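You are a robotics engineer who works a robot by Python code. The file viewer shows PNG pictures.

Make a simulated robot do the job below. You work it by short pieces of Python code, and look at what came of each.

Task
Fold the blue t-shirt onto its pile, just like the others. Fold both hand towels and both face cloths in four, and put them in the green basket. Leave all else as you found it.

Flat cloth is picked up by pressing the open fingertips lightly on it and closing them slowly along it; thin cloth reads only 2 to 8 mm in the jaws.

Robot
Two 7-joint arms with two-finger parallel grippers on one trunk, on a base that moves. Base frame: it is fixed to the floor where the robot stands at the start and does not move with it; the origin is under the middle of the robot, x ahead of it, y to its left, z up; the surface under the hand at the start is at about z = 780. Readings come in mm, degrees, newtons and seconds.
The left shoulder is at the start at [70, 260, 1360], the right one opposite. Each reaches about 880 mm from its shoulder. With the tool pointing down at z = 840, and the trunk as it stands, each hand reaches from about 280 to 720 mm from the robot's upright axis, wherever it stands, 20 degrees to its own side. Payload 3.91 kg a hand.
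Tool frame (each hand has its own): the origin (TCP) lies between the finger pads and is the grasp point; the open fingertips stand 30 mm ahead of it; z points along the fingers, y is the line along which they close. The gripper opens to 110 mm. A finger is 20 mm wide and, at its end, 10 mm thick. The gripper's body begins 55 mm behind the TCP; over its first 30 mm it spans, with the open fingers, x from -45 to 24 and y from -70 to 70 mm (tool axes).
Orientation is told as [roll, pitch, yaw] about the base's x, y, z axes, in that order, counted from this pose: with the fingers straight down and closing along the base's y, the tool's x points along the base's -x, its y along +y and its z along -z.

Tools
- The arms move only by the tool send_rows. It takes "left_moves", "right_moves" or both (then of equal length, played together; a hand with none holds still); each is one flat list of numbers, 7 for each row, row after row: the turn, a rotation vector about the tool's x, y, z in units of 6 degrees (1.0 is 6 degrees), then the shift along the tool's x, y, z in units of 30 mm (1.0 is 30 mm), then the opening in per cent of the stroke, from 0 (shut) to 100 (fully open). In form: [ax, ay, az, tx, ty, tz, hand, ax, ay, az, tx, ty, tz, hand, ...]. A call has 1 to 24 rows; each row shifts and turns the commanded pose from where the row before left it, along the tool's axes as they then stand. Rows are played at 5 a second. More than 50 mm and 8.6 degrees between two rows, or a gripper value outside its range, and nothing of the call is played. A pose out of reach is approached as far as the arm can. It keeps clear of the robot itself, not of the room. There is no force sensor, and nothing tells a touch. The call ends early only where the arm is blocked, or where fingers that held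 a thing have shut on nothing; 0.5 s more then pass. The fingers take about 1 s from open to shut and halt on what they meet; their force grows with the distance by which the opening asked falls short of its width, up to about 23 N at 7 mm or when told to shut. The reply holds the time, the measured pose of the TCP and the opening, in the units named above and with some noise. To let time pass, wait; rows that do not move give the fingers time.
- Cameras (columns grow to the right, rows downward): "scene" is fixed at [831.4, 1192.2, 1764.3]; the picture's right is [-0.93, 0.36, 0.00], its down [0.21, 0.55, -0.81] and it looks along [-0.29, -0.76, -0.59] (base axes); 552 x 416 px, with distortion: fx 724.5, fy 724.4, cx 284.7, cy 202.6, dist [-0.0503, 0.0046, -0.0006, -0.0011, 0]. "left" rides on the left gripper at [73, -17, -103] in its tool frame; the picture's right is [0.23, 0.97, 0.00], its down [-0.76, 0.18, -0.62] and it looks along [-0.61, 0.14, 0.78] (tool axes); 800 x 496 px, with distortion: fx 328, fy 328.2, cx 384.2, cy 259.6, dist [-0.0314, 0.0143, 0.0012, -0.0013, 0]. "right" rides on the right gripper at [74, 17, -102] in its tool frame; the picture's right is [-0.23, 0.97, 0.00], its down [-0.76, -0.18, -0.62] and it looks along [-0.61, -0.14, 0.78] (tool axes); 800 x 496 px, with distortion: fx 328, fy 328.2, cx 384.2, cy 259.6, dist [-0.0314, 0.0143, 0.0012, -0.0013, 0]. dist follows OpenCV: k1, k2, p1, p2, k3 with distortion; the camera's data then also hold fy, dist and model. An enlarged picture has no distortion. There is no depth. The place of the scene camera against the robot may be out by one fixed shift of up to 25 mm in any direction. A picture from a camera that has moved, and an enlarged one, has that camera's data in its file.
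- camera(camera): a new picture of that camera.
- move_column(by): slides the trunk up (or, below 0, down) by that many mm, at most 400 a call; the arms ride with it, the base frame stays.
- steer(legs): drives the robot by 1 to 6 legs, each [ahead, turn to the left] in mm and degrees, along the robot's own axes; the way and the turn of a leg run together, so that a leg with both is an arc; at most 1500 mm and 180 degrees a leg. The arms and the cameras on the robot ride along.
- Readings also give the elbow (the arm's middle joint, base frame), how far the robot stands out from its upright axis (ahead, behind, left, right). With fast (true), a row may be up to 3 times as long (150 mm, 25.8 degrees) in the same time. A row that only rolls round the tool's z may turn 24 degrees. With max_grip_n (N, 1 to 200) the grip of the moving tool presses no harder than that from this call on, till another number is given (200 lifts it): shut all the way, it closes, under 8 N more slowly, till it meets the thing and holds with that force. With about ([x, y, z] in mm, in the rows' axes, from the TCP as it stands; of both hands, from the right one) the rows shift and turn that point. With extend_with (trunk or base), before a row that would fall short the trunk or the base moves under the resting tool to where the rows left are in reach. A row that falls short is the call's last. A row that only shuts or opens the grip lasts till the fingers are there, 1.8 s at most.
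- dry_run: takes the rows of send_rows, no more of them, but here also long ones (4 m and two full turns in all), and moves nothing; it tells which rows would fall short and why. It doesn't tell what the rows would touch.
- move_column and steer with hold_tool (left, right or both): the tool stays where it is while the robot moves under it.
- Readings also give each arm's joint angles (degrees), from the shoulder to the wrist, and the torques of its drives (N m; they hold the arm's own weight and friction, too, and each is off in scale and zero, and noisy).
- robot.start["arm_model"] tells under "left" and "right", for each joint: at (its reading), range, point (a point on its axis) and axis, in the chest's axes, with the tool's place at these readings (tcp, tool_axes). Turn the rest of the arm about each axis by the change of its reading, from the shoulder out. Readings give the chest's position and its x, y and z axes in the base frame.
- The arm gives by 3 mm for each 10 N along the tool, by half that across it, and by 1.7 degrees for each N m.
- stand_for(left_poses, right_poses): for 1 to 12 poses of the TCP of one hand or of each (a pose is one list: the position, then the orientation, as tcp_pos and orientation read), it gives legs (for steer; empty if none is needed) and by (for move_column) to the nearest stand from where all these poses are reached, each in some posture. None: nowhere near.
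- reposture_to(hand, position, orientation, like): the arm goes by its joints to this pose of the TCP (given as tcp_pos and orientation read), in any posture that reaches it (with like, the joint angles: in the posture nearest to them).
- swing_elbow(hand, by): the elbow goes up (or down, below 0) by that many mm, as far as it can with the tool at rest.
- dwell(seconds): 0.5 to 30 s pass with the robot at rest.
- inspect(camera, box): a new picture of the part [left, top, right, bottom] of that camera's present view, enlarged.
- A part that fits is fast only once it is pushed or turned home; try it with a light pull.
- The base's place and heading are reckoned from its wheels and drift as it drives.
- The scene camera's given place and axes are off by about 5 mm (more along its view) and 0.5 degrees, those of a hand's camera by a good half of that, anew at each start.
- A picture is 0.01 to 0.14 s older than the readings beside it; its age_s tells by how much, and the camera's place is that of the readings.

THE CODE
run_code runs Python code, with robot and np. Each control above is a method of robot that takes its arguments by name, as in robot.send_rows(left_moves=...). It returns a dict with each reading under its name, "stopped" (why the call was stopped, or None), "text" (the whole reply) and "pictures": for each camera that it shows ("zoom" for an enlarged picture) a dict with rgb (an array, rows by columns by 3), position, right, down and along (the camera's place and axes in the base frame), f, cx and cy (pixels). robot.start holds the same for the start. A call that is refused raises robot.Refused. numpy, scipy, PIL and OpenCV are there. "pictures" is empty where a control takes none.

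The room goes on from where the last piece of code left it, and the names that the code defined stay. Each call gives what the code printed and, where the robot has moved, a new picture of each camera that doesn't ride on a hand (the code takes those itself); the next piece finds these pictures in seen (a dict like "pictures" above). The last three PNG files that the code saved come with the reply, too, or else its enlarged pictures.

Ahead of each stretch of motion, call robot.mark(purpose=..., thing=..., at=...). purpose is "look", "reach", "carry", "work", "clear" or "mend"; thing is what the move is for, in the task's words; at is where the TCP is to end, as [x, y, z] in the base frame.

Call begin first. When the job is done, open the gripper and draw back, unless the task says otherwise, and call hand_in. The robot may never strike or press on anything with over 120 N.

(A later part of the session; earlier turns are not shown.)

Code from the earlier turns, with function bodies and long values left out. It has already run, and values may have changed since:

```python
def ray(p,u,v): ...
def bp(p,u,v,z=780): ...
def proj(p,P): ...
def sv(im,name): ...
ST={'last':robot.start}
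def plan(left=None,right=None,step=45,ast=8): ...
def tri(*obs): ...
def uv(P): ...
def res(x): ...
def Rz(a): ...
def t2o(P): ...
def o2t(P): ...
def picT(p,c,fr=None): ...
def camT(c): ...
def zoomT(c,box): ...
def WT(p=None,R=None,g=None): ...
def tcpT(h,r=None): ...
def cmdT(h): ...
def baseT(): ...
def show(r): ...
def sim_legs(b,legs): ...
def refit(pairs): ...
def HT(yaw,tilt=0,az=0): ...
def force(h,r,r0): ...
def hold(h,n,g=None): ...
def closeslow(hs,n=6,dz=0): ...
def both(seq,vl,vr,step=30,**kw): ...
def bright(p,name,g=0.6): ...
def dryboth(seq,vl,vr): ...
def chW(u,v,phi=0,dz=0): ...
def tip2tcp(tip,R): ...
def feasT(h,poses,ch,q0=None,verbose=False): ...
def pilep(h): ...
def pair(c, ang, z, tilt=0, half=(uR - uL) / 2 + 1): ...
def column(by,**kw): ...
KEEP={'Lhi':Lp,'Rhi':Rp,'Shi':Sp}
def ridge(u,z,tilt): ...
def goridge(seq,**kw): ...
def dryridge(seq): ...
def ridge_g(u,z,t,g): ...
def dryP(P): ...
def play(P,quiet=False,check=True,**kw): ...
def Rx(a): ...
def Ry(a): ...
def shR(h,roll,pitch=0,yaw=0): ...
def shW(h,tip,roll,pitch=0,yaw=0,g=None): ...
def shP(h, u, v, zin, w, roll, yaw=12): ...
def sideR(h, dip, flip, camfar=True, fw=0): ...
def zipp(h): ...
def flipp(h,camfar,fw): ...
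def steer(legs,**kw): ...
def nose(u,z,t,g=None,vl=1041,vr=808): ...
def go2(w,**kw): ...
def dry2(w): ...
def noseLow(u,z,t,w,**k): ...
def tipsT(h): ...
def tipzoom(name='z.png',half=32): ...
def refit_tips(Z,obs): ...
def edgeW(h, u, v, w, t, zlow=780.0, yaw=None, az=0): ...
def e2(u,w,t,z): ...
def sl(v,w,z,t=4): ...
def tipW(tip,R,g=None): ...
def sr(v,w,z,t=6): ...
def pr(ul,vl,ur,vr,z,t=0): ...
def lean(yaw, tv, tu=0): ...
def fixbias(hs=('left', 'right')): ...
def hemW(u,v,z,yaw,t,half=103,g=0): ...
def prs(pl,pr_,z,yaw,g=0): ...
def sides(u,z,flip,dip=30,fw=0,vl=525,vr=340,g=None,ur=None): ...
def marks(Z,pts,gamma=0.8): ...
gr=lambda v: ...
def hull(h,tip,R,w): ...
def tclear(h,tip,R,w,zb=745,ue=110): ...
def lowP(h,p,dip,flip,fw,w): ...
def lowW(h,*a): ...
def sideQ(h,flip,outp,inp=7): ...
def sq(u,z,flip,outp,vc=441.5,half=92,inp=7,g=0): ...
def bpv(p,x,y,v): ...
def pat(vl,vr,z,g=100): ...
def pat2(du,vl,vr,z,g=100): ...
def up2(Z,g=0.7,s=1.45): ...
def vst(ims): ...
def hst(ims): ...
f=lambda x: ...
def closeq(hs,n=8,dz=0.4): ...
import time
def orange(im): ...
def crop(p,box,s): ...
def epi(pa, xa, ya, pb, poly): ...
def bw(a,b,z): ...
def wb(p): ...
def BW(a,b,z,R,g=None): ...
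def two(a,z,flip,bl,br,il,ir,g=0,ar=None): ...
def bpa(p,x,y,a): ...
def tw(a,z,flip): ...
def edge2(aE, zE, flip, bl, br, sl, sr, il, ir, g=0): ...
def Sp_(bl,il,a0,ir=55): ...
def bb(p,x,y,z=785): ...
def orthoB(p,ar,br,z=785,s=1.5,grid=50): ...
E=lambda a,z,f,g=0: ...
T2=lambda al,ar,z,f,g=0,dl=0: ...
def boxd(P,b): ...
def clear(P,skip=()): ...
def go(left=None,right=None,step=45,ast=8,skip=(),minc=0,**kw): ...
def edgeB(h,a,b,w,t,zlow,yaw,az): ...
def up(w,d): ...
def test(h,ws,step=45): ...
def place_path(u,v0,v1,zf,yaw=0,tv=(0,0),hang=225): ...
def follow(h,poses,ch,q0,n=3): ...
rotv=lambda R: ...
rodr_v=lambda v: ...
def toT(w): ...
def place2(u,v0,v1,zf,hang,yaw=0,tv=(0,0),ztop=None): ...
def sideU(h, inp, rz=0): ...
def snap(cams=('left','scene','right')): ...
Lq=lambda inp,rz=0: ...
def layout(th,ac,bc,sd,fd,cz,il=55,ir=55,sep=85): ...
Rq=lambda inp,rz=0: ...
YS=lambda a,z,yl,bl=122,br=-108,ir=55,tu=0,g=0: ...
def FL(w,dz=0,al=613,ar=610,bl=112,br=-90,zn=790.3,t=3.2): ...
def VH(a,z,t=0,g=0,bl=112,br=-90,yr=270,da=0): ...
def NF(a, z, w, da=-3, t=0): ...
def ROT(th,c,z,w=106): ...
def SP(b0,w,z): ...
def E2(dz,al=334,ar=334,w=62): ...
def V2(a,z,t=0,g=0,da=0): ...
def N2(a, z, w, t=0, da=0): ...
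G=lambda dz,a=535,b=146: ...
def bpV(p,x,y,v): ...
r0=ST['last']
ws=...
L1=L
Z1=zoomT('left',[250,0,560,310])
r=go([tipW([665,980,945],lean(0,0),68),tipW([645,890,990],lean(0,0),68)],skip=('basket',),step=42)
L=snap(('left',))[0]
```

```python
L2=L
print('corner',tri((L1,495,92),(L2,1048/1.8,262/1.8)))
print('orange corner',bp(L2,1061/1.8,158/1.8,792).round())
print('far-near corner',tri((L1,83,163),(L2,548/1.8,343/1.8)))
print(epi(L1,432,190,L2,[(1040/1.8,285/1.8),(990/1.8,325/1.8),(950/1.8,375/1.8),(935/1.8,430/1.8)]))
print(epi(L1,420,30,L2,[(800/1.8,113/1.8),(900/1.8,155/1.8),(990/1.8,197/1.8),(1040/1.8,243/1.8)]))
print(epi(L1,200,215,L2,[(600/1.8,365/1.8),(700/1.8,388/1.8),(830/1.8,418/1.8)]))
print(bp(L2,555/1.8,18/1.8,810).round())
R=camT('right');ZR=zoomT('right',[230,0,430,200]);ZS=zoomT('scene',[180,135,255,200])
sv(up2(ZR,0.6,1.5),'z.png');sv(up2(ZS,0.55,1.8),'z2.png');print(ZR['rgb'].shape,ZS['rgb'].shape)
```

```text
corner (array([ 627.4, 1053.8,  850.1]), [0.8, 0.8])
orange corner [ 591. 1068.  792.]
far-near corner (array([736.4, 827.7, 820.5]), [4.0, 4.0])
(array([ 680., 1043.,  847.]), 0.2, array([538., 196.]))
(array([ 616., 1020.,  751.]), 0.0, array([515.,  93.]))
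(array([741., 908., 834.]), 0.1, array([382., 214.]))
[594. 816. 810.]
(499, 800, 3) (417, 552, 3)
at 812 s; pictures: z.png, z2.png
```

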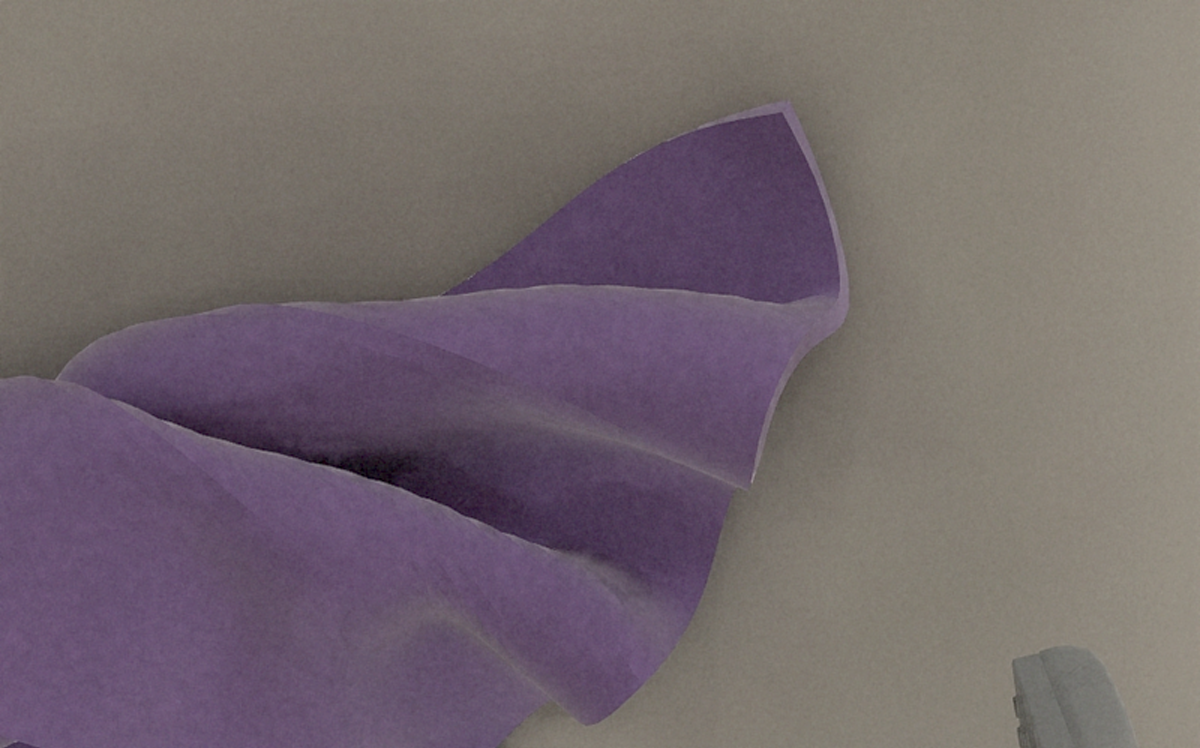

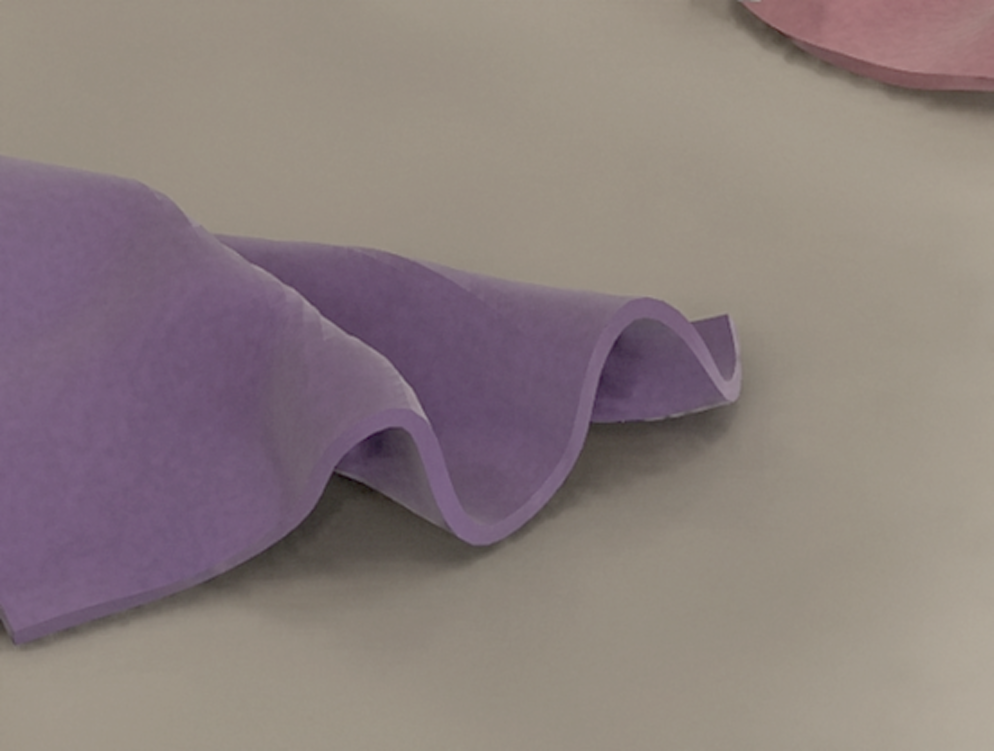

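```python
def T3(a,b,pa=None,pb=None,sa=1.5,sb=1.8):
    X,e=tri((pa,a[0]/sa,a[1]/sa),(pb,b[0]/sb,b[1]/sb));return wb(X).round(1),e
for nm,a,b in (('P2',(790,102),(728,316)),('valley',(847,315),(740,395)),('arch',(752,488),(648,299)),('valley2',(695,612),(485,541)),('arch2',(592,724),(400,408))):
    print(nm,*T3(a,b,ZR,ZS))
for q in ((700,128),(620,168),(520,235),(445,293)): print(bb(ZR,q[0]/1.5,q[1]/1.5,786))
print('P1',bb(ZS,18/1.8,643/1.8,781),bb(R,283,222,783))
sv(hst([orthoB(R,(530,850),(-520,-280),790,2.5),orthoB(ZR,(550,700),(-500,-350),795,5,25)]),'a.png')
```

```text
P2 [ 584.9 -453.1  788.2] [0.3, 0.3]
valley [ 579.1 -418.9  790.4] [2.4, 2.4]
arch [ 598.  -402.3  824.8] [5.9, 5.9]
valley2 [ 624.5 -366.6  785.1] [2.5, 2.5]
arch2 [ 642.5 -362.5  821.2] [5.6, 5.6]
[ 601. -453.  786.]
[ 617. -450.  786.]
[ 639. -445.  786.]
[ 656. -439.  786.]
P1 [ 712. -324.  781.] [ 710. -325.  783.]
at 812 s; pictures: a.png
```

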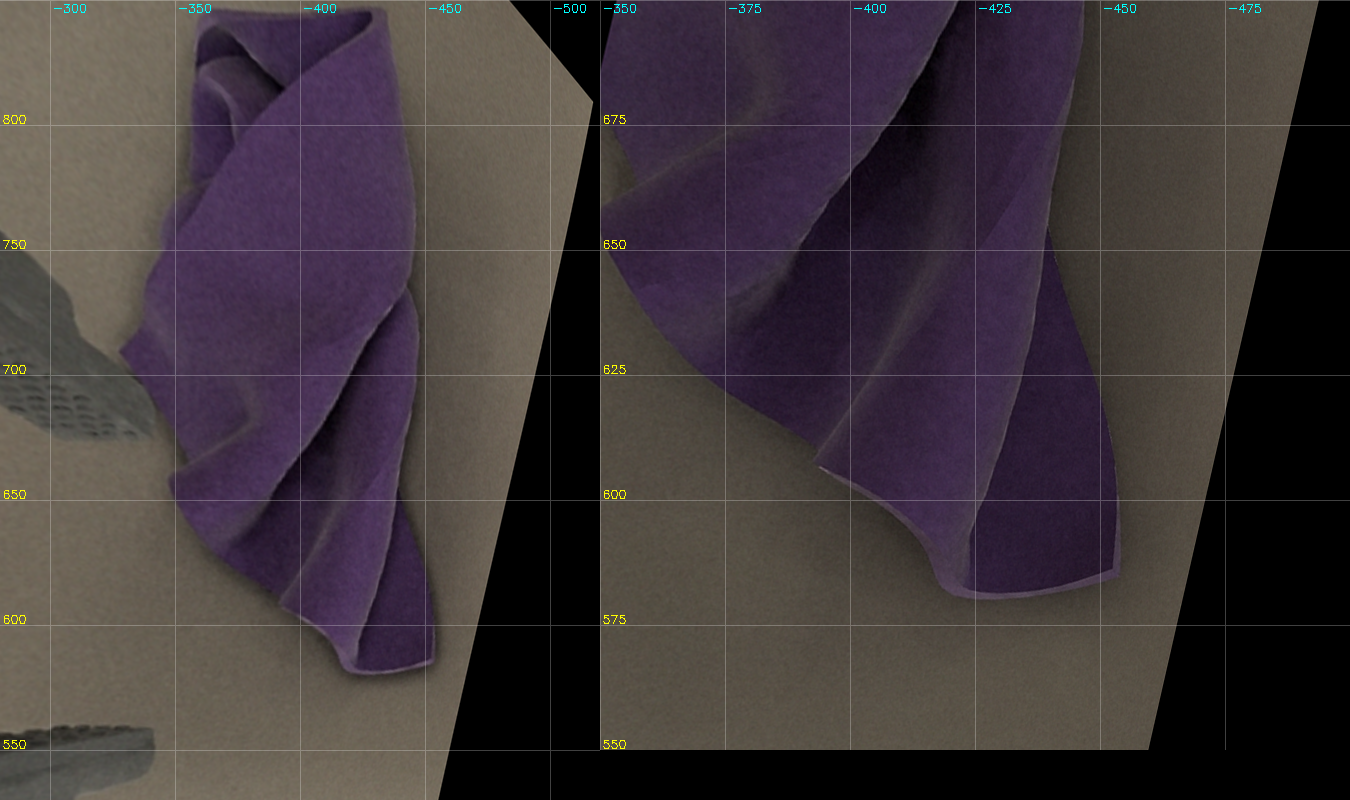

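```python
polyS=[(x/1.8,y/1.8) for x,y in [(735,398),(715,365),(690,327),(665,305),(645,303)]]
for q in ((845,318),(822,338),(800,355),(785,378),(772,410),(760,450),(752,486)):
    X,e,m=epi(ZR,q[0]/1.5,q[1]/1.5,ZS,polyS);print(q,wb(X).round(),e,m*1.8)
polyS=[(x/1.8,y/1.8) for x,y in [(635,305),(612,335),(596,385),(580,440),(550,495),(510,535),(480,541),(450,510),(432,450),(410,412)]]
for q in ((728,500),(715,560),(695,612),(650,680)):
    X,e,m=epi(ZR,q[0]/1.5,q[1]/1.5,ZS,polyS);print(q,wb(X).round(),e,m*1.8)
print('foot',[bb(ZS,x/1.8,y/1.8,781) for x,y in ((592,422),(660,418),(730,403))])
for lean_ in (45,55):
    Rr=HT(165,lean_,-15)
    ws=[BW(545,-402,860,HT(150,lean_-15,-15),40),BW(560,-408,812,Rr,33),BW(604,-419,795,Rr,33)]
    print(lean_,test('right',ws),clear(plan(None,ws)))
```

```text
(845, 318) [ 582. -420.  798.] 0.0 [714.6 365.4]
(822, 338) [ 587. -419.  807.] 0.1 [691.2 329.4]
(800, 355) [ 591. -419.  812.] 0.0 [669.6 307.8]
(785, 378) [ 594. -415.  815.] 0.0 [651.6 304.2]
(772, 410) [ 596. -411.  817.] 1.5 [644.4 302.4]
(760, 450) [ 597. -407.  821.] 3.7 [644.4 302.4]
(752, 486) [ 598. -402.  824.] 5.5 [644.4 302.4]
(728, 500) [ 614. -387.  781.] 0.0 [543.6 502.2]
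(715, 560) [ 620. -375.  780.] 0.0 [502.2 536.4]
(695, 612) [ 627. -367.  788.] 0.0 [464.4 523.8]
(650, 680) [ 635. -366.  815.] 0.0 [414.  417.6]
foot [array([ 609., -419.,  781.]), array([ 595., -422.,  781.]), array([ 581., -430.,  781.])]
45 ok {}
55 ok {}
at 812 s; pictures: scene
```

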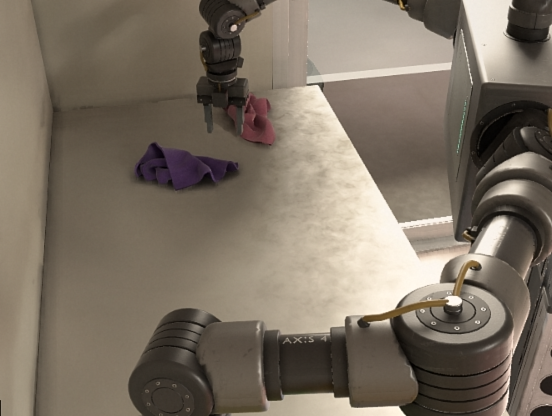

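```python
Rr=HT(167,52,-13)
l=[tipW([600,720,1010],HT(-35),60),BW(490,380,990,Rx(-35)@HT(-75),55),BW(470,280,960,sideQ('left',90,0,20),50)]
rr=[BW(575,-395,895,HT(115,12,-13),50),BW(555,-400,865,HT(145,35,-13),42),BW(552,-404,826,Rr,36)]
P=plan(l,rr,45,8.4);print(len(P['left']),dryP(P),clear(P))
robot.mark(purpose='reach',thing='purple face cloth',at=BW(604,-419,795,Rr)[0].tolist())
r=go(l,rr,ast=8.4)
L,S,R=snap()
ZR2=zoomT('right',[270,30,510,270]);sv(up2(ZR2,0.6,1.5),'z.png')
ZS2=zoomT('scene',[190,125,290,205]);sv(up2(ZS2,0.55,1.8),'z2.png')
```

```text
19 (True, 'every row is in reach') {}
  left [571.2 552.8 969.8] [   0.   -70.  -109.6] open 56.1 q [  81   66 -116   94  -10   52   49] tq [14.2  4.1  4.6 -0.1  1.1  0.2  0.3]
  right [ 385.  -131.1  843.3] [  0.5  51.8 147.6] open 41.1 q [  70   57 -127  109   18  -60  -76] tq [14.2  3.8  6.   1.   1.5  0.1 -0.1]
  t 816.4 base [ 24.  423.9 -19.9] chest z 1266.2 stopped: None
at 816 s; pictures: scene, z.png, z2.png
```

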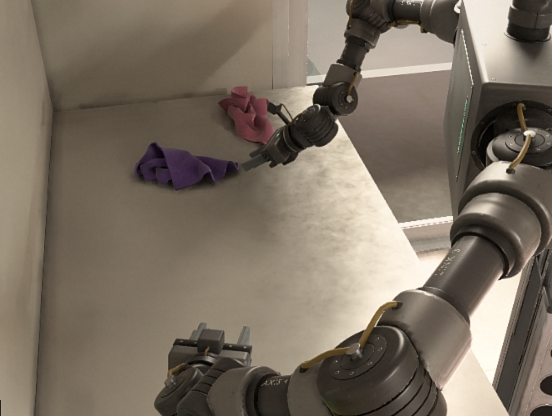

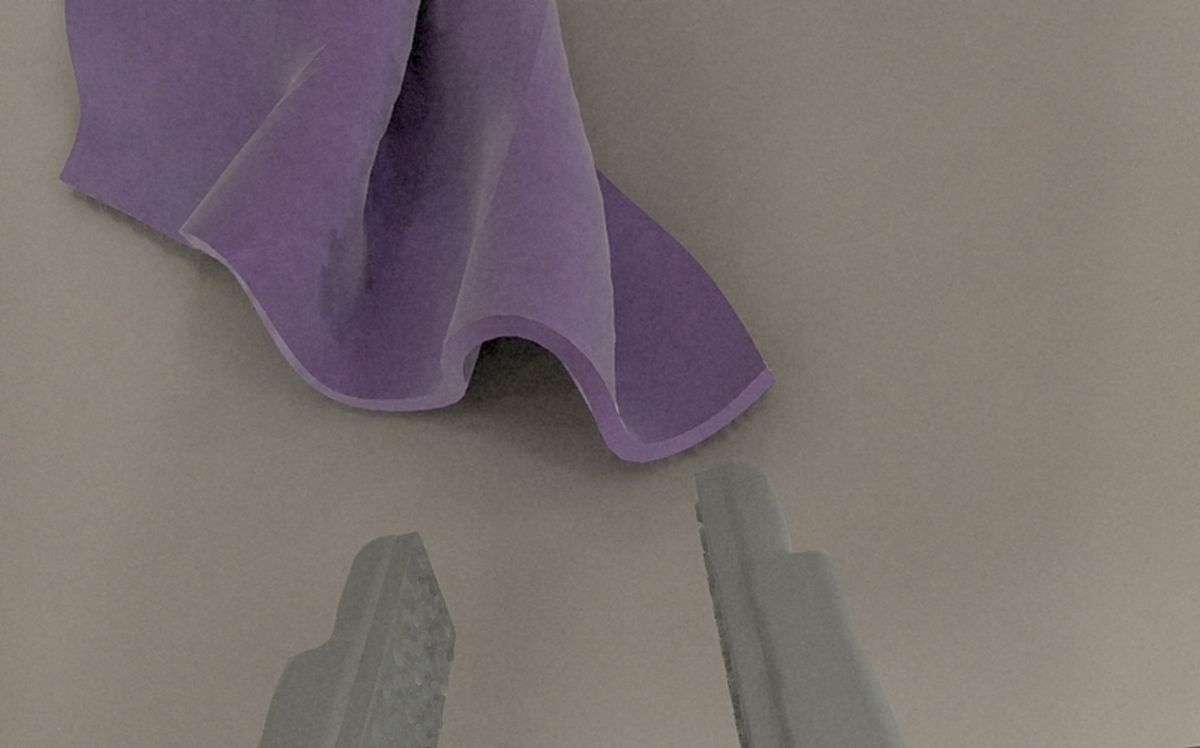

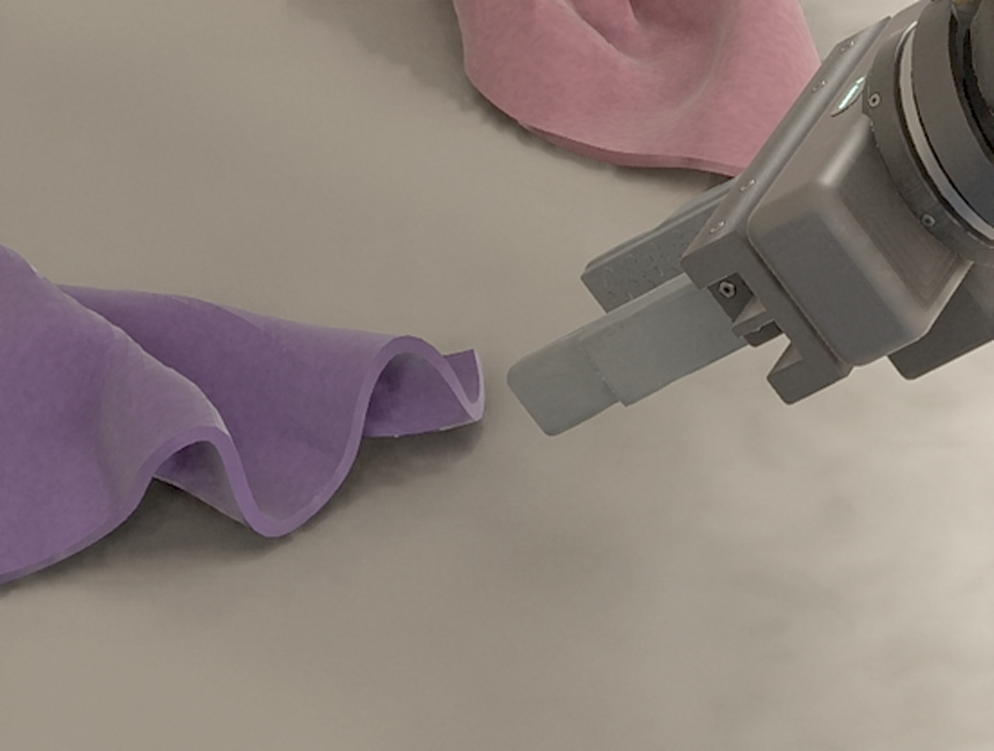

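```python
print('P2',T3((790,102),(772,372),ZR,ZR2,1.5,1.5))
poly=[(x/1.5,y/1.5) for x,y in [(772,372),(700,425),(650,445),(628,435),(605,390),(580,350),(545,322),(505,315),(465,325),(443,355),(442,385),(400,398),(350,392),(305,365),(260,300),(225,258),(182,232)]]
for q in ((820,170),(838,260),(838,305),(800,352),(782,378),(768,410),(757,450),(750,486),(726,500),(713,560),(693,612),(650,677),(592,722)):
    X,e,m=epi(ZR,q[0]/1.5,q[1]/1.5,ZR2,poly);print(q,wb(X).round(),e,(m*1.5).round())
print(bb(ZR2,635/1.5,462/1.5,781),bb(ZR2,455/1.5,403/1.5,781),bb(ZR2,400/1.5,411/1.5,781))
polyS=[(x/1.8,y/1.8) for x,y in [(475,352),(483,390),(478,417),(458,385),(435,350),(405,338),(378,352),(362,400),(345,460),(310,510),(272,532),(245,505),(232,455),(210,430)]]
for q in ((628,447),(598,390),(570,345),(535,326),(500,326),(462,342),(452,375),(440,400)):
    X,e,m=epi(ZR2,q[0]/1.5,q[1]/1.5,ZS2,polyS);print(q,wb(X).round(),e,(m*1.8).round())
```

```text
P2 (array([ 584.5, -453.6,  796.6]), [0.1, 0.1])
(820, 170) [ 582. -443.  797.] 0.0 [724. 408.]
(838, 260) [ 581. -429.  796.] 0.1 [654. 444.]
(838, 305) [ 582. -424.  808.] 0.0 [618. 414.]
(800, 352) [ 591. -421.  822.] 0.0 [572. 344.]
(782, 378) [ 594. -418.  824.] 0.0 [544. 322.]
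(768, 410) [ 598. -413.  824.] 0.1 [513. 316.]
(757, 450) [ 602. -407.  822.] 0.1 [474. 322.]
(750, 486) [ 606. -396.  804.] 0.1 [438. 386.]
(726, 500) [ 612. -392.  795.] 0.1 [423. 392.]
(713, 560) [ 618. -380.  794.] 0.1 [363. 393.]
(693, 612) [ 624. -372.  801.] 0.0 [304. 364.]
(650, 677) [ 632. -371.  826.] 0.0 [224. 256.]
(592, 722) [ 648. -362.  819.] 0.9 [182. 232.]
[ 587. -425.  781.] [ 616. -396.  781.] [ 620. -384.  781.]
(628, 447) [ 579. -423.  804.] 0.0 [477. 364.]
(598, 390) [ 589. -422.  807.] 0.1 [436. 351.]
(570, 345) [ 597. -421.  812.] 0.0 [405. 338.]
(535, 326) [ 642. -418.  757.] 0.1 [245. 506.]
(500, 326) [ 641. -411.  765.] 0.0 [243. 497.]
(462, 342) [ 638. -402.  769.] 0.1 [245. 506.]
(452, 375) [ 592. -400.  825.] 0.0 [407. 338.]
(440, 400) [ 588. -397.  826.] 0.0 [419. 344.]
at 816 s; pictures: none, as the robot has not moved
```

```python
Rr=HT(167,61,-13);d=np.array([np.cos(np.radians(-13)),np.sin(np.radians(-13))])
c=np.array([600,-427.])
ws=[BW(*(c-28*d),803,Rr,26),BW(*(c-12*d),797,Rr,25)]
print(test('right',ws+[BW(*(c+11*d),795.5,Rr,25)]),clear(plan(None,ws)))
r=go(None,ws,step=22)
time.sleep(2.5)
ZR3=zoomT('right',[290,70,490,270]);sv(up2(ZR3,0.6,1.5),'z.png')
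ZS3=zoomT('scene',[190,125,290,205]);sv(up2(ZS3,0.55,1.8),'z2.png')
```

```text
ok {('right', 'table'): 19}
  near {('right', 'table'): 19}
  left [571.8 552.9 969.4] [  -0.2  -69.9 -109.4] open 56.1 q [  80   66 -116   94  -10   52   49] tq [14.1  3.4  4.5 -0.5  1.3  0.3  0.2]
  right [ 410.9 -160.7  810.2] [ -0.1  60.8 147.1] open 27.9 q [  59   52 -123   94   39  -53  -89] tq [15.8  6.   5.   0.7  1.7  0.1 -0. ]
  t 817.3 base [ 24.  423.9 -19.9] chest z 1267.4 stopped: None
at 817 s; pictures: scene, z.png, z2.png
```

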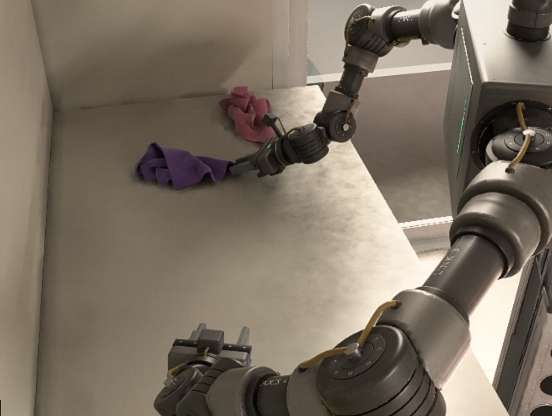

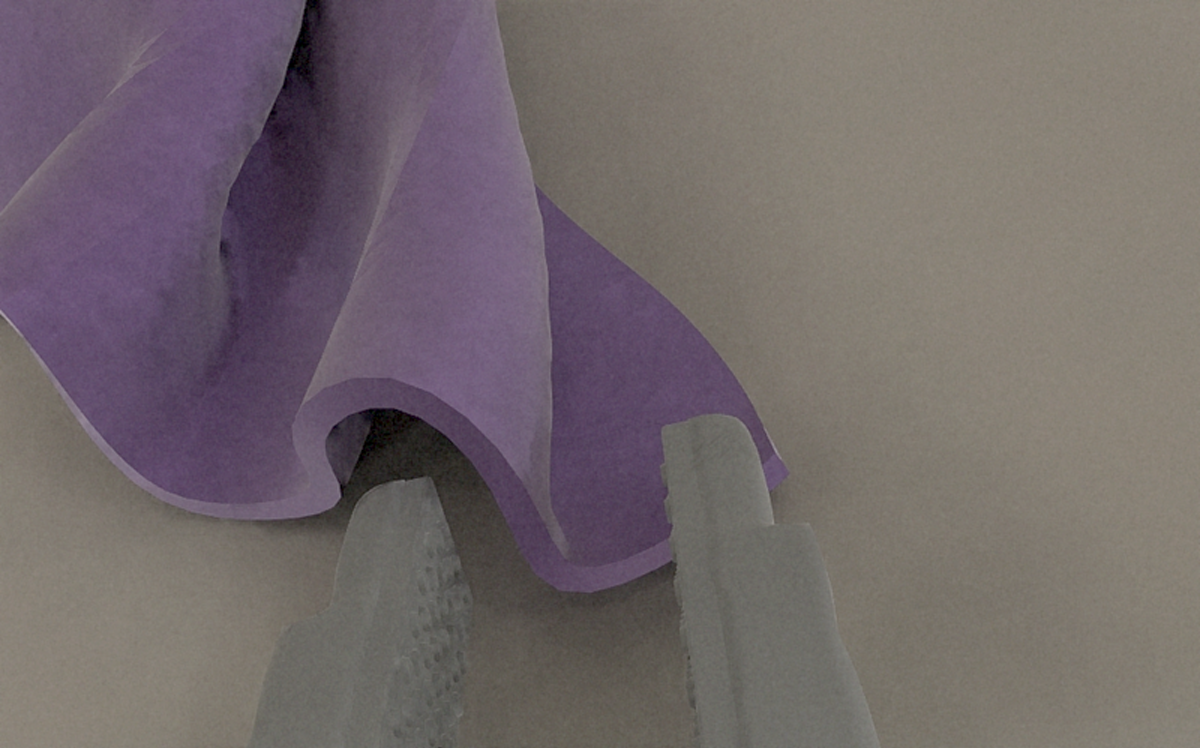

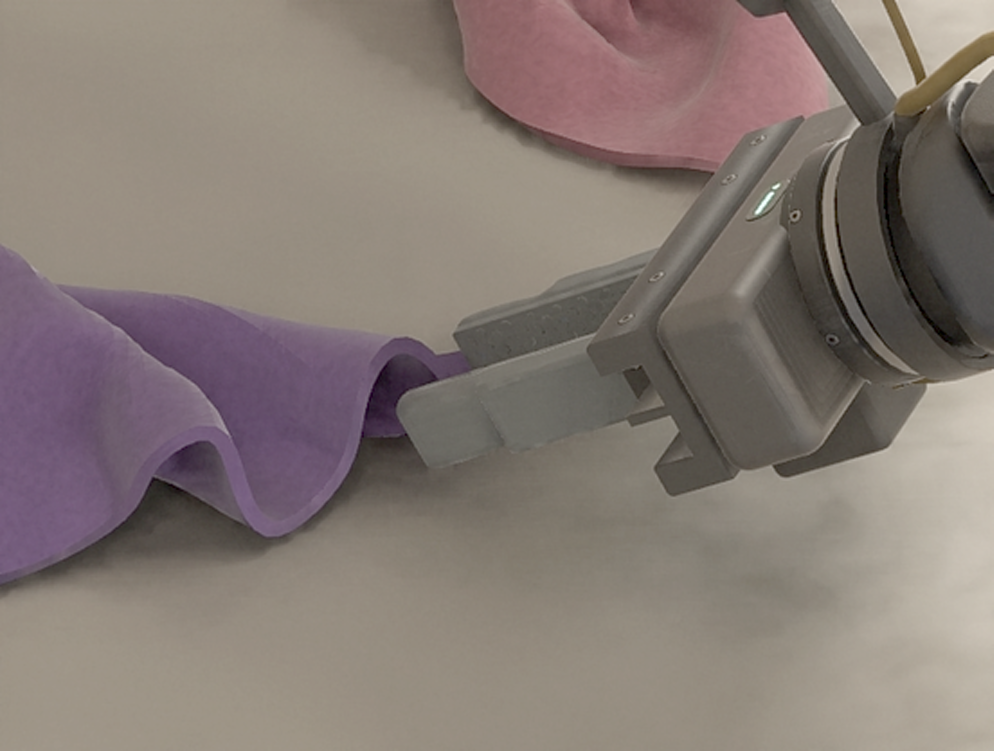

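```python
c=np.array([600,-428.])
r=go(None,[BW(*(c+0*d),796.5,Rr,25),BW(*(c+13*d),796,Rr,25)],step=8,quiet=True)
time.sleep(2.5)
ZR3=zoomT('right',[290,70,490,270]);sv(up2(ZR3,0.6,1.5),'z.png')
ZS3=zoomT('scene',[190,125,290,205]);sv(up2(ZS3,0.55,1.8),'z2.png')
```

```text
near {('right', 'table'): 18}
at 818 s; pictures: scene, z.png, z2.png
```

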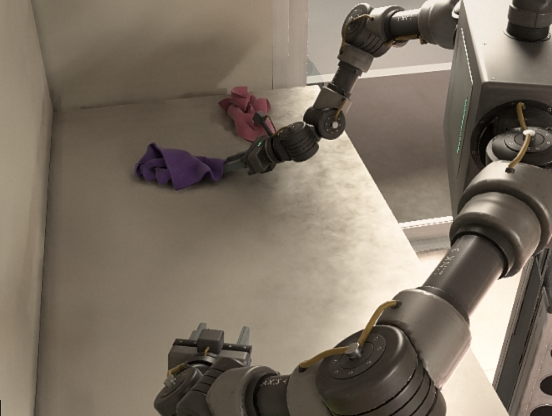

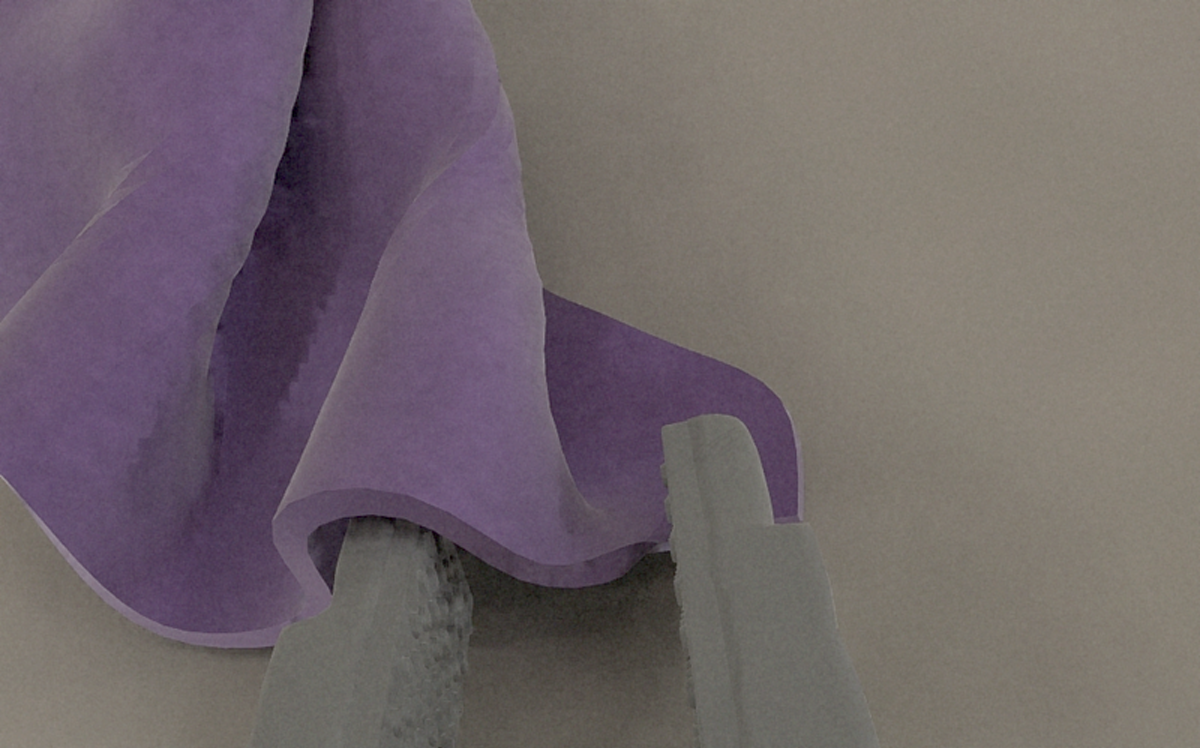

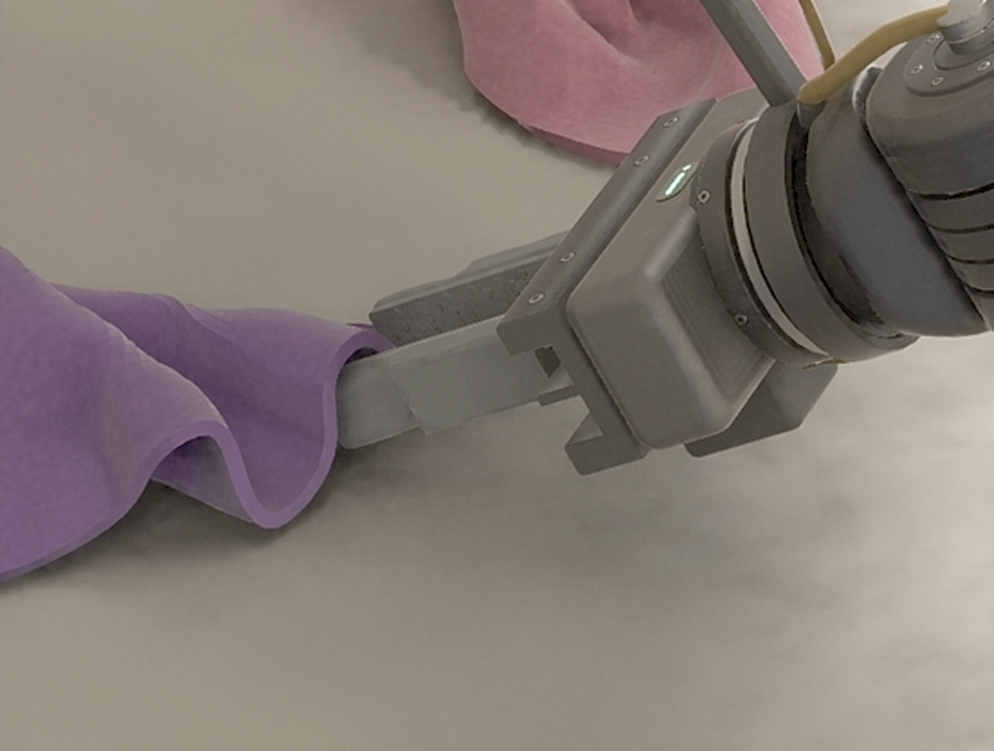

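```python
Rt=Rz(baseT()[2])@Rr;tip=tcpT('right')+30*Rt[:,2]
for q in ((570,587),(490,560),(650,545)):
    o,dd=ray(ZR3,q[0]/1.5,q[1]/1.5)
    print(q,[(z,(Rt.T@(o+dd*(z-o[2])/dd[2]-tip)).round()) for z in (790,798,806,814)])
```

```text
(570, 587) [(790, array([-6.,  1., -1.])), (798, array([-1.,  2., -8.])), (806, array([  4.,   3., -16.])), (814, array([  9.,   4., -24.]))]
(490, 560) [(790, array([-3., -9.,  5.])), (798, array([ 2., -8., -3.])), (806, array([  6.,  -6., -11.])), (814, array([ 11.,  -4., -19.]))]
(650, 545) [(790, array([-4., 12.,  3.])), (798, array([ 1., 12., -5.])), (806, array([  5.,  13., -13.])), (814, array([ 10.,  14., -21.]))]
at 818 s; pictures: none, as the robot has not moved
```

```python
r=go(None,[BW(*(c+15*d),797.5,Rr,14),BW(*(c+16*d),798,Rr,0),BW(*(c+16*d),798,Rr,0)],step=8)
time.sleep(2.5)
ZR3=zoomT('right',[290,70,490,270]);sv(up2(ZR3,0.6,1.5),'z.png')
```

```text
near {('right', 'table'): 19}
  left [571.4 552.7 969.7] [  -0.2  -69.9 -109.4] open 56.1 q [  80   66 -116   94  -10   52   49] tq [14.   3.5  4.4 -0.3  1.3  0.3  0.2]
  right [ 433.7 -177.2  811.4] [ -0.1  60.8 147.1] open 4.8 q [  60   51 -120   90   31  -50  -84] tq [16.7  6.8  6.6  0.6  1.7  0.   0. ]
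  t 819.5 base [ 24.  423.9 -19.9] chest z 1267.4 stopped: None
at 820 s; pictures: scene, z.png
```

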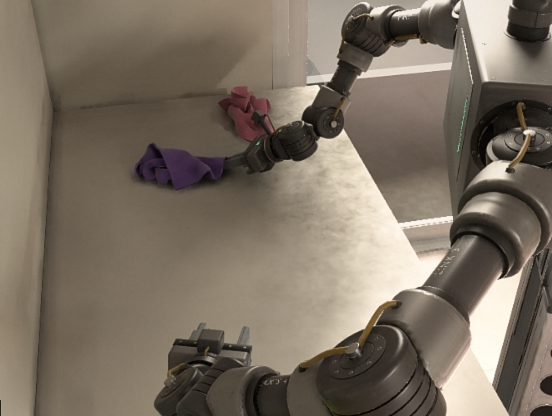

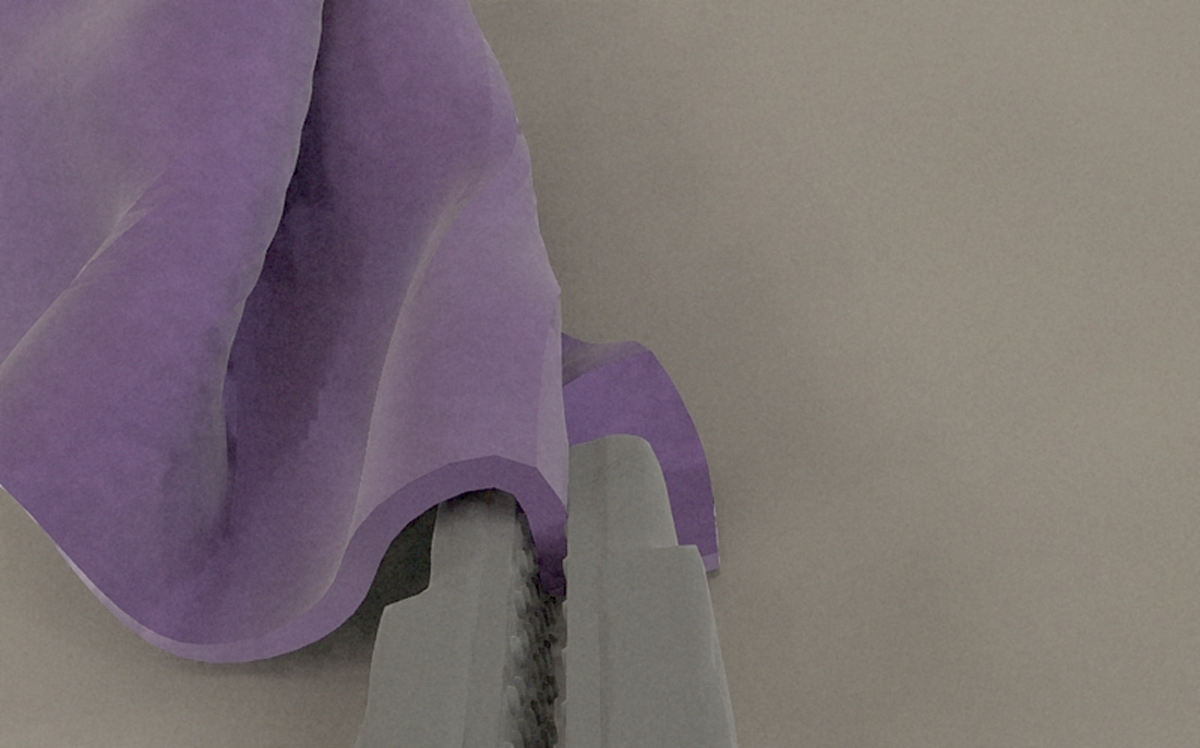

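```python
def slerpR(A,B,t): return A@rodr_v(rotv(A.T@B)*t)
for zt,Rf in ((1150,HT(270)),(1150,HT(270,15,90)),(1120,HT(270))):
    ws=[BW(605,-425,850,Rr),BW(585,-380,960,slerpR(Rr,Rf,.25)),BW(535,-250,1080,slerpR(Rr,Rf,.62)),BW(490,-70,zt,Rf)]
    print(zt,test('right',ws))
```

```text
1150 ok
1150 ok
1120 ok
at 820 s; pictures: scene
```

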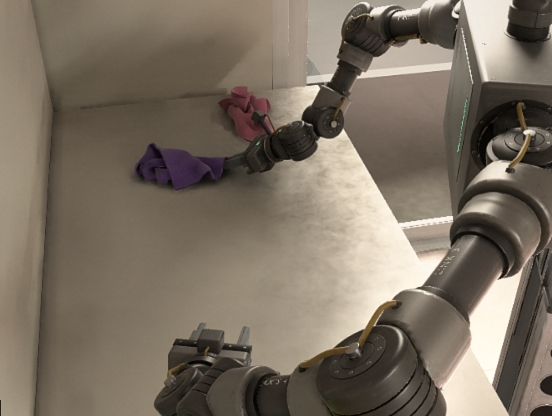

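```python
Rf=HT(270,8,90)
ws=[BW(610,-422,850,Rr),BW(605,-390,980,slerpR(Rr,Rf,.25)),BW(560,-260,1130,slerpR(Rr,Rf,.62)),BW(490,-70,1195,Rf)]
print(test('right',ws))
robot.mark(purpose='carry',thing='purple face cloth',at=ws[-1][0].tolist())
r=go(None,ws,step=42)
r=robot.dwell(seconds=1.5);ST['last']=r
L,S,R=snap()
sv(hst([up2(L,.6,1),up2(R,.6,1)]),'b.png')
x,y=proj(S,np.array([bw(490,-50,1020)]))[0];print(x,y)
ZS=zoomT('scene',[int(x-130),int(y-110),int(x+130),int(y+110)]);sv(up2(ZS,0.6,2),'z.png')
```

```text
ok
  left [571.5 552.5 969.8] [  -0.2  -69.9 -109.4] open 56.1 q [  81   66 -116   94  -10   52   49] tq [13.8  3.9  4.5 -0.4  1.2  0.3  0.2]
  right [ 460.3  188.4 1224.5] [  -0.4    8.1 -109.8] open 4.1 q [ 129   14 -106   99  -68   37  -91] tq [19.9  1.   7.6 -4.5  0.6  0.1 -0.1]
  t 824.4 base [ 24.  423.9 -19.9] chest z 1266.1 stopped: None
245.9697793153374 177.82216034348673
at 830 s; pictures: scene, b.png, z.png
```

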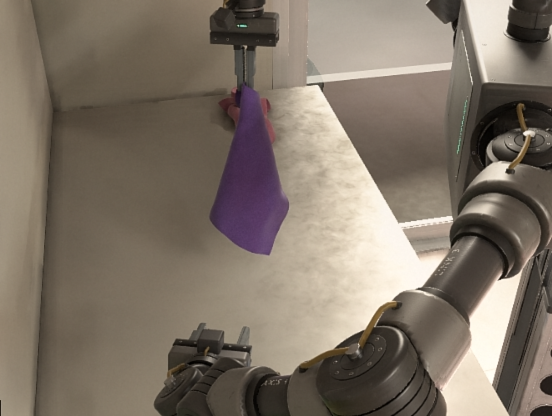

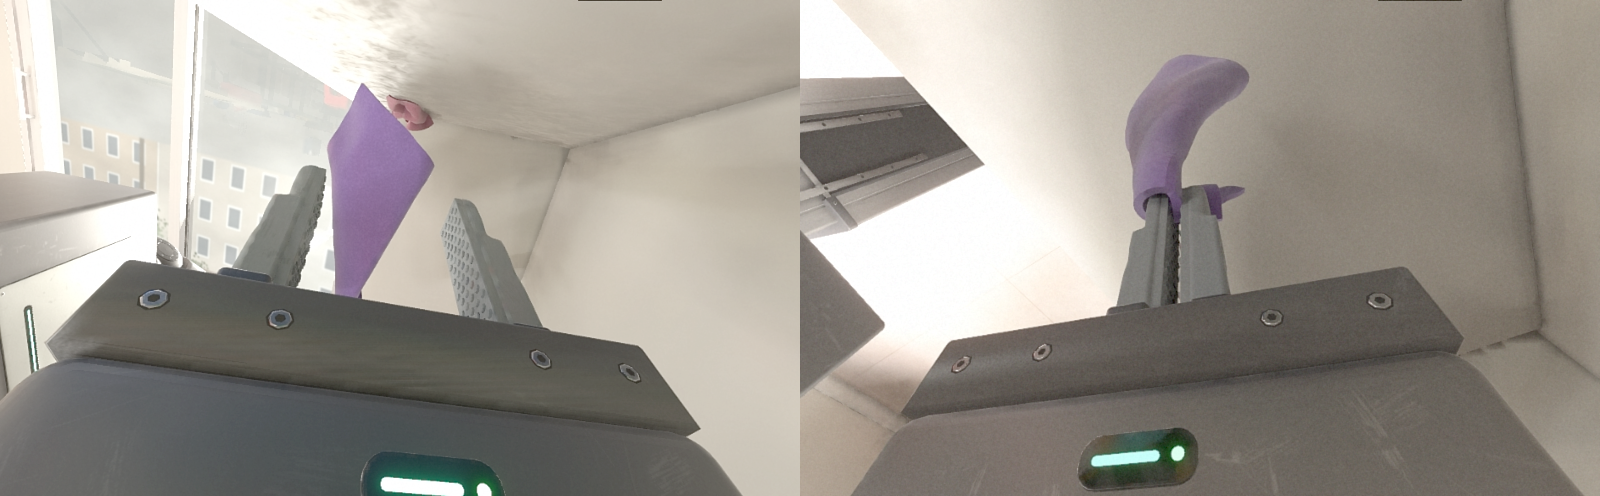

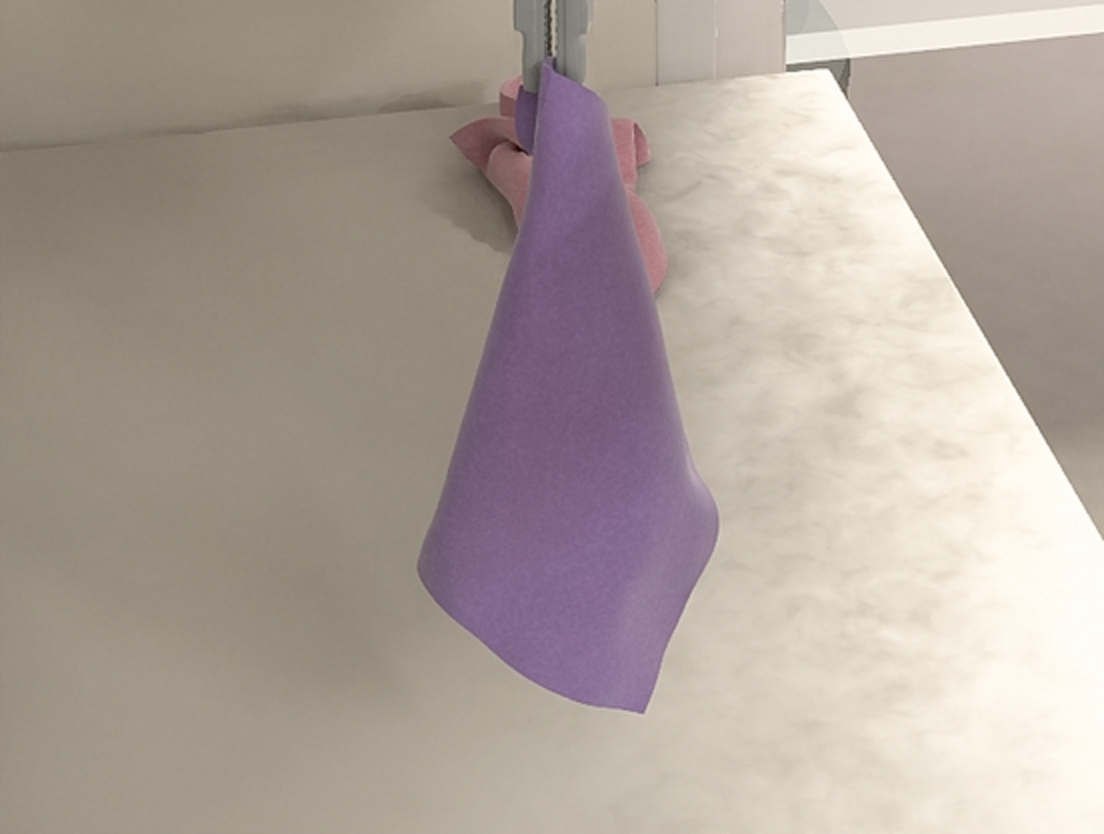

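```python
robot.mark(purpose='carry',thing='purple face cloth',at=BW(490,-70,1195,HT(155))[0].tolist())
ws=[BW(490,-70,1195,HT(155,8,90))]
r=go(None,ws,ast=8.4)
r=robot.dwell(seconds=1.5);ST['last']=r
L,S,R=snap()
ZL=zoomT('left',[270,60,470,300]);sv(hst([up2(ZL,.6,1),up2(R,.6,1)]),'b.png')
ZS=zoomT('scene',[int(x-130),int(y-110),int(x+130),int(y+110)]);sv(up2(ZS,0.6,2),'z.png')
```

```text
left [571.5 552.8 969.7] [  -0.2  -69.9 -109.4] open 56.1 q [  81   66 -116   94  -10   52   49] tq [13.9  3.5  4.5 -0.4  1.2  0.3  0.2]
  right [ 459.7  187.3 1223.8] [ -7.2  -3.5 135.5] open 4.1 q [ 128   14 -106   99  -69   36   24] tq [19.6  1.5  6.9 -4.7  0.4  0.1  0. ]
  t 833.5 base [ 24.  423.9 -19.9] chest z 1266.3 stopped: None
at 837 s; pictures: scene, b.png, z.png
```

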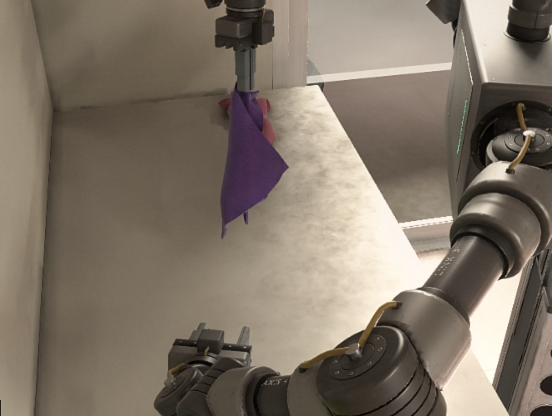

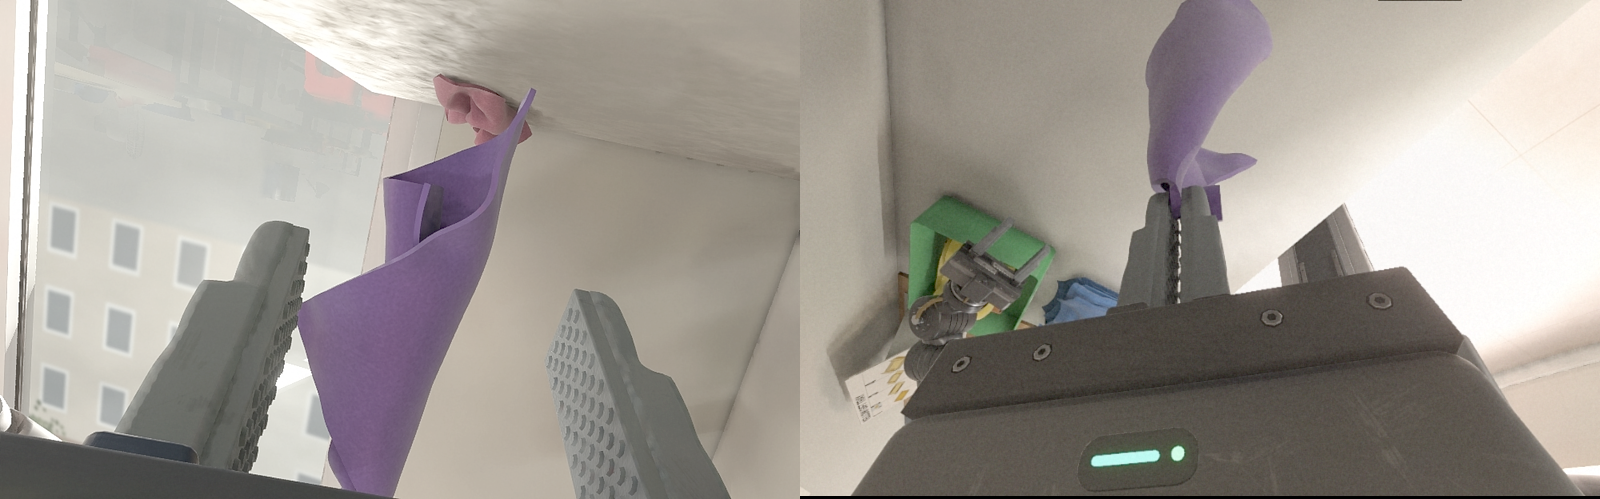

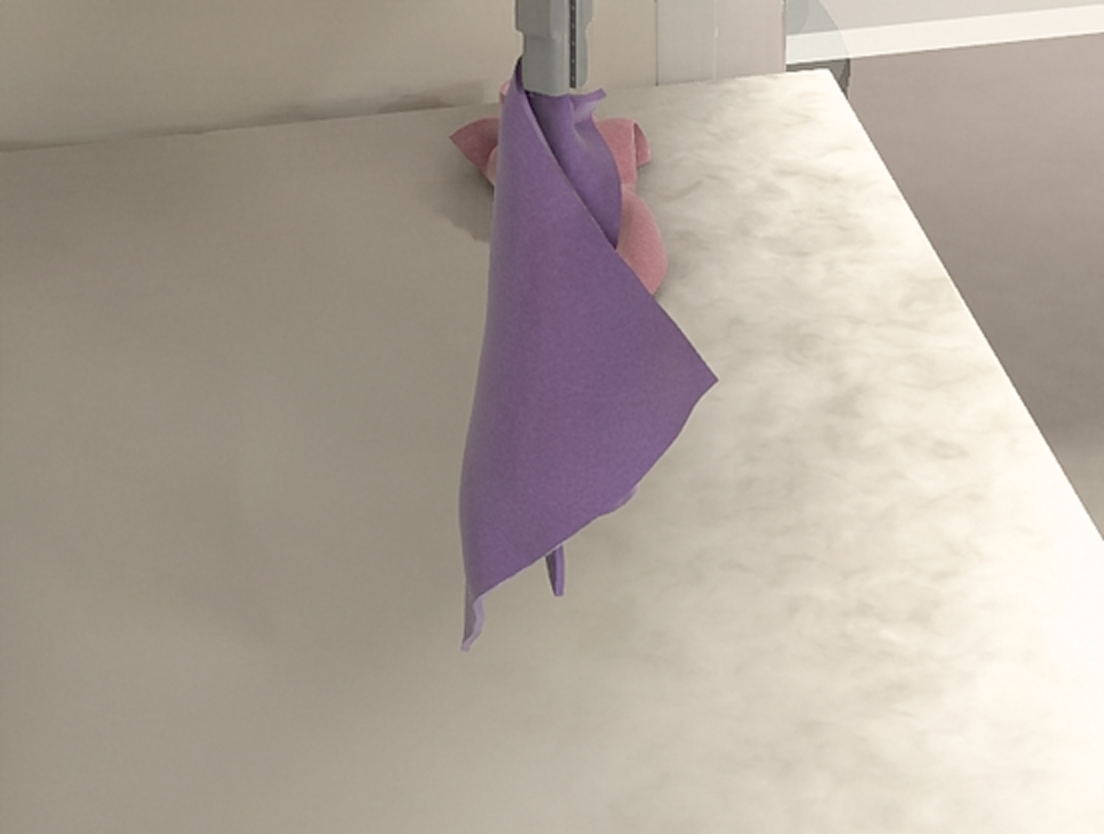

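```python
X,e=tri((ZS,718/2,380/2),(R,457,161));print('P1',wb(X).round(),e)
X,e=tri((ZS,718/2,380/2),(R,457,161),(ZL,299,304));print('P1',wb(X).round(),e)
X,e=tri((ZS,465/2,652/2),(ZL,533,90));print('C',wb(X).round(),e)
X,e=tri((ZS,560/2,597/2),(ZL,430,183));print('P3',wb(X).round(),e)
e1=[(299,304),(308,370),(322,415),(345,465),(366,495)];e2=[(299,304),(350,280),(400,255),(450,225),(487,195)]
for q in ((690,343),(655,295),(615,245),(570,180)):
    X,e,m=epi(ZS,q[0]/2,q[1]/2,ZL,e1);print('up',wb(X).round(),e,m)
for q in ((692,412),(660,460),(600,515),(520,575)):
    X,e,m=epi(ZS,q[0]/2,q[1]/2,ZL,e2);print('dn',wb(X).round(),e,m)
ZR=zoomT('right',[330,100,490,240]);sv(up2(ZR,.6,1.4),'z.png')
```

```text
P1 [ 414.  -79. 1030.] [0.7, 0.7]
P1 [ 415.  -79. 1032.] [2.6, 0.6, 2.6]
C [547. -64. 857.] [0.2, 0.2]
P3 [488. -24. 930.] [1.4, 1.4]
up [ 425.  -70. 1057.] 0.0 [304. 340.]
up [ 441.  -57. 1092.] 0.1 [315. 392.]
up [ 459.  -52. 1121.] 0.0 [332. 436.]
up [ 480.  -56. 1152.] 0.0 [352. 475.]
dn [ 423.  -56. 1026.] 0.0 [305. 301.]
dn [ 436.  -32. 1013.] 0.1 [324. 292.]
dn [463. -15. 990.] 0.1 [371. 270.]
dn [503.  -9. 954.] 0.2 [446. 228.]
at 837 s; pictures: z.png
```

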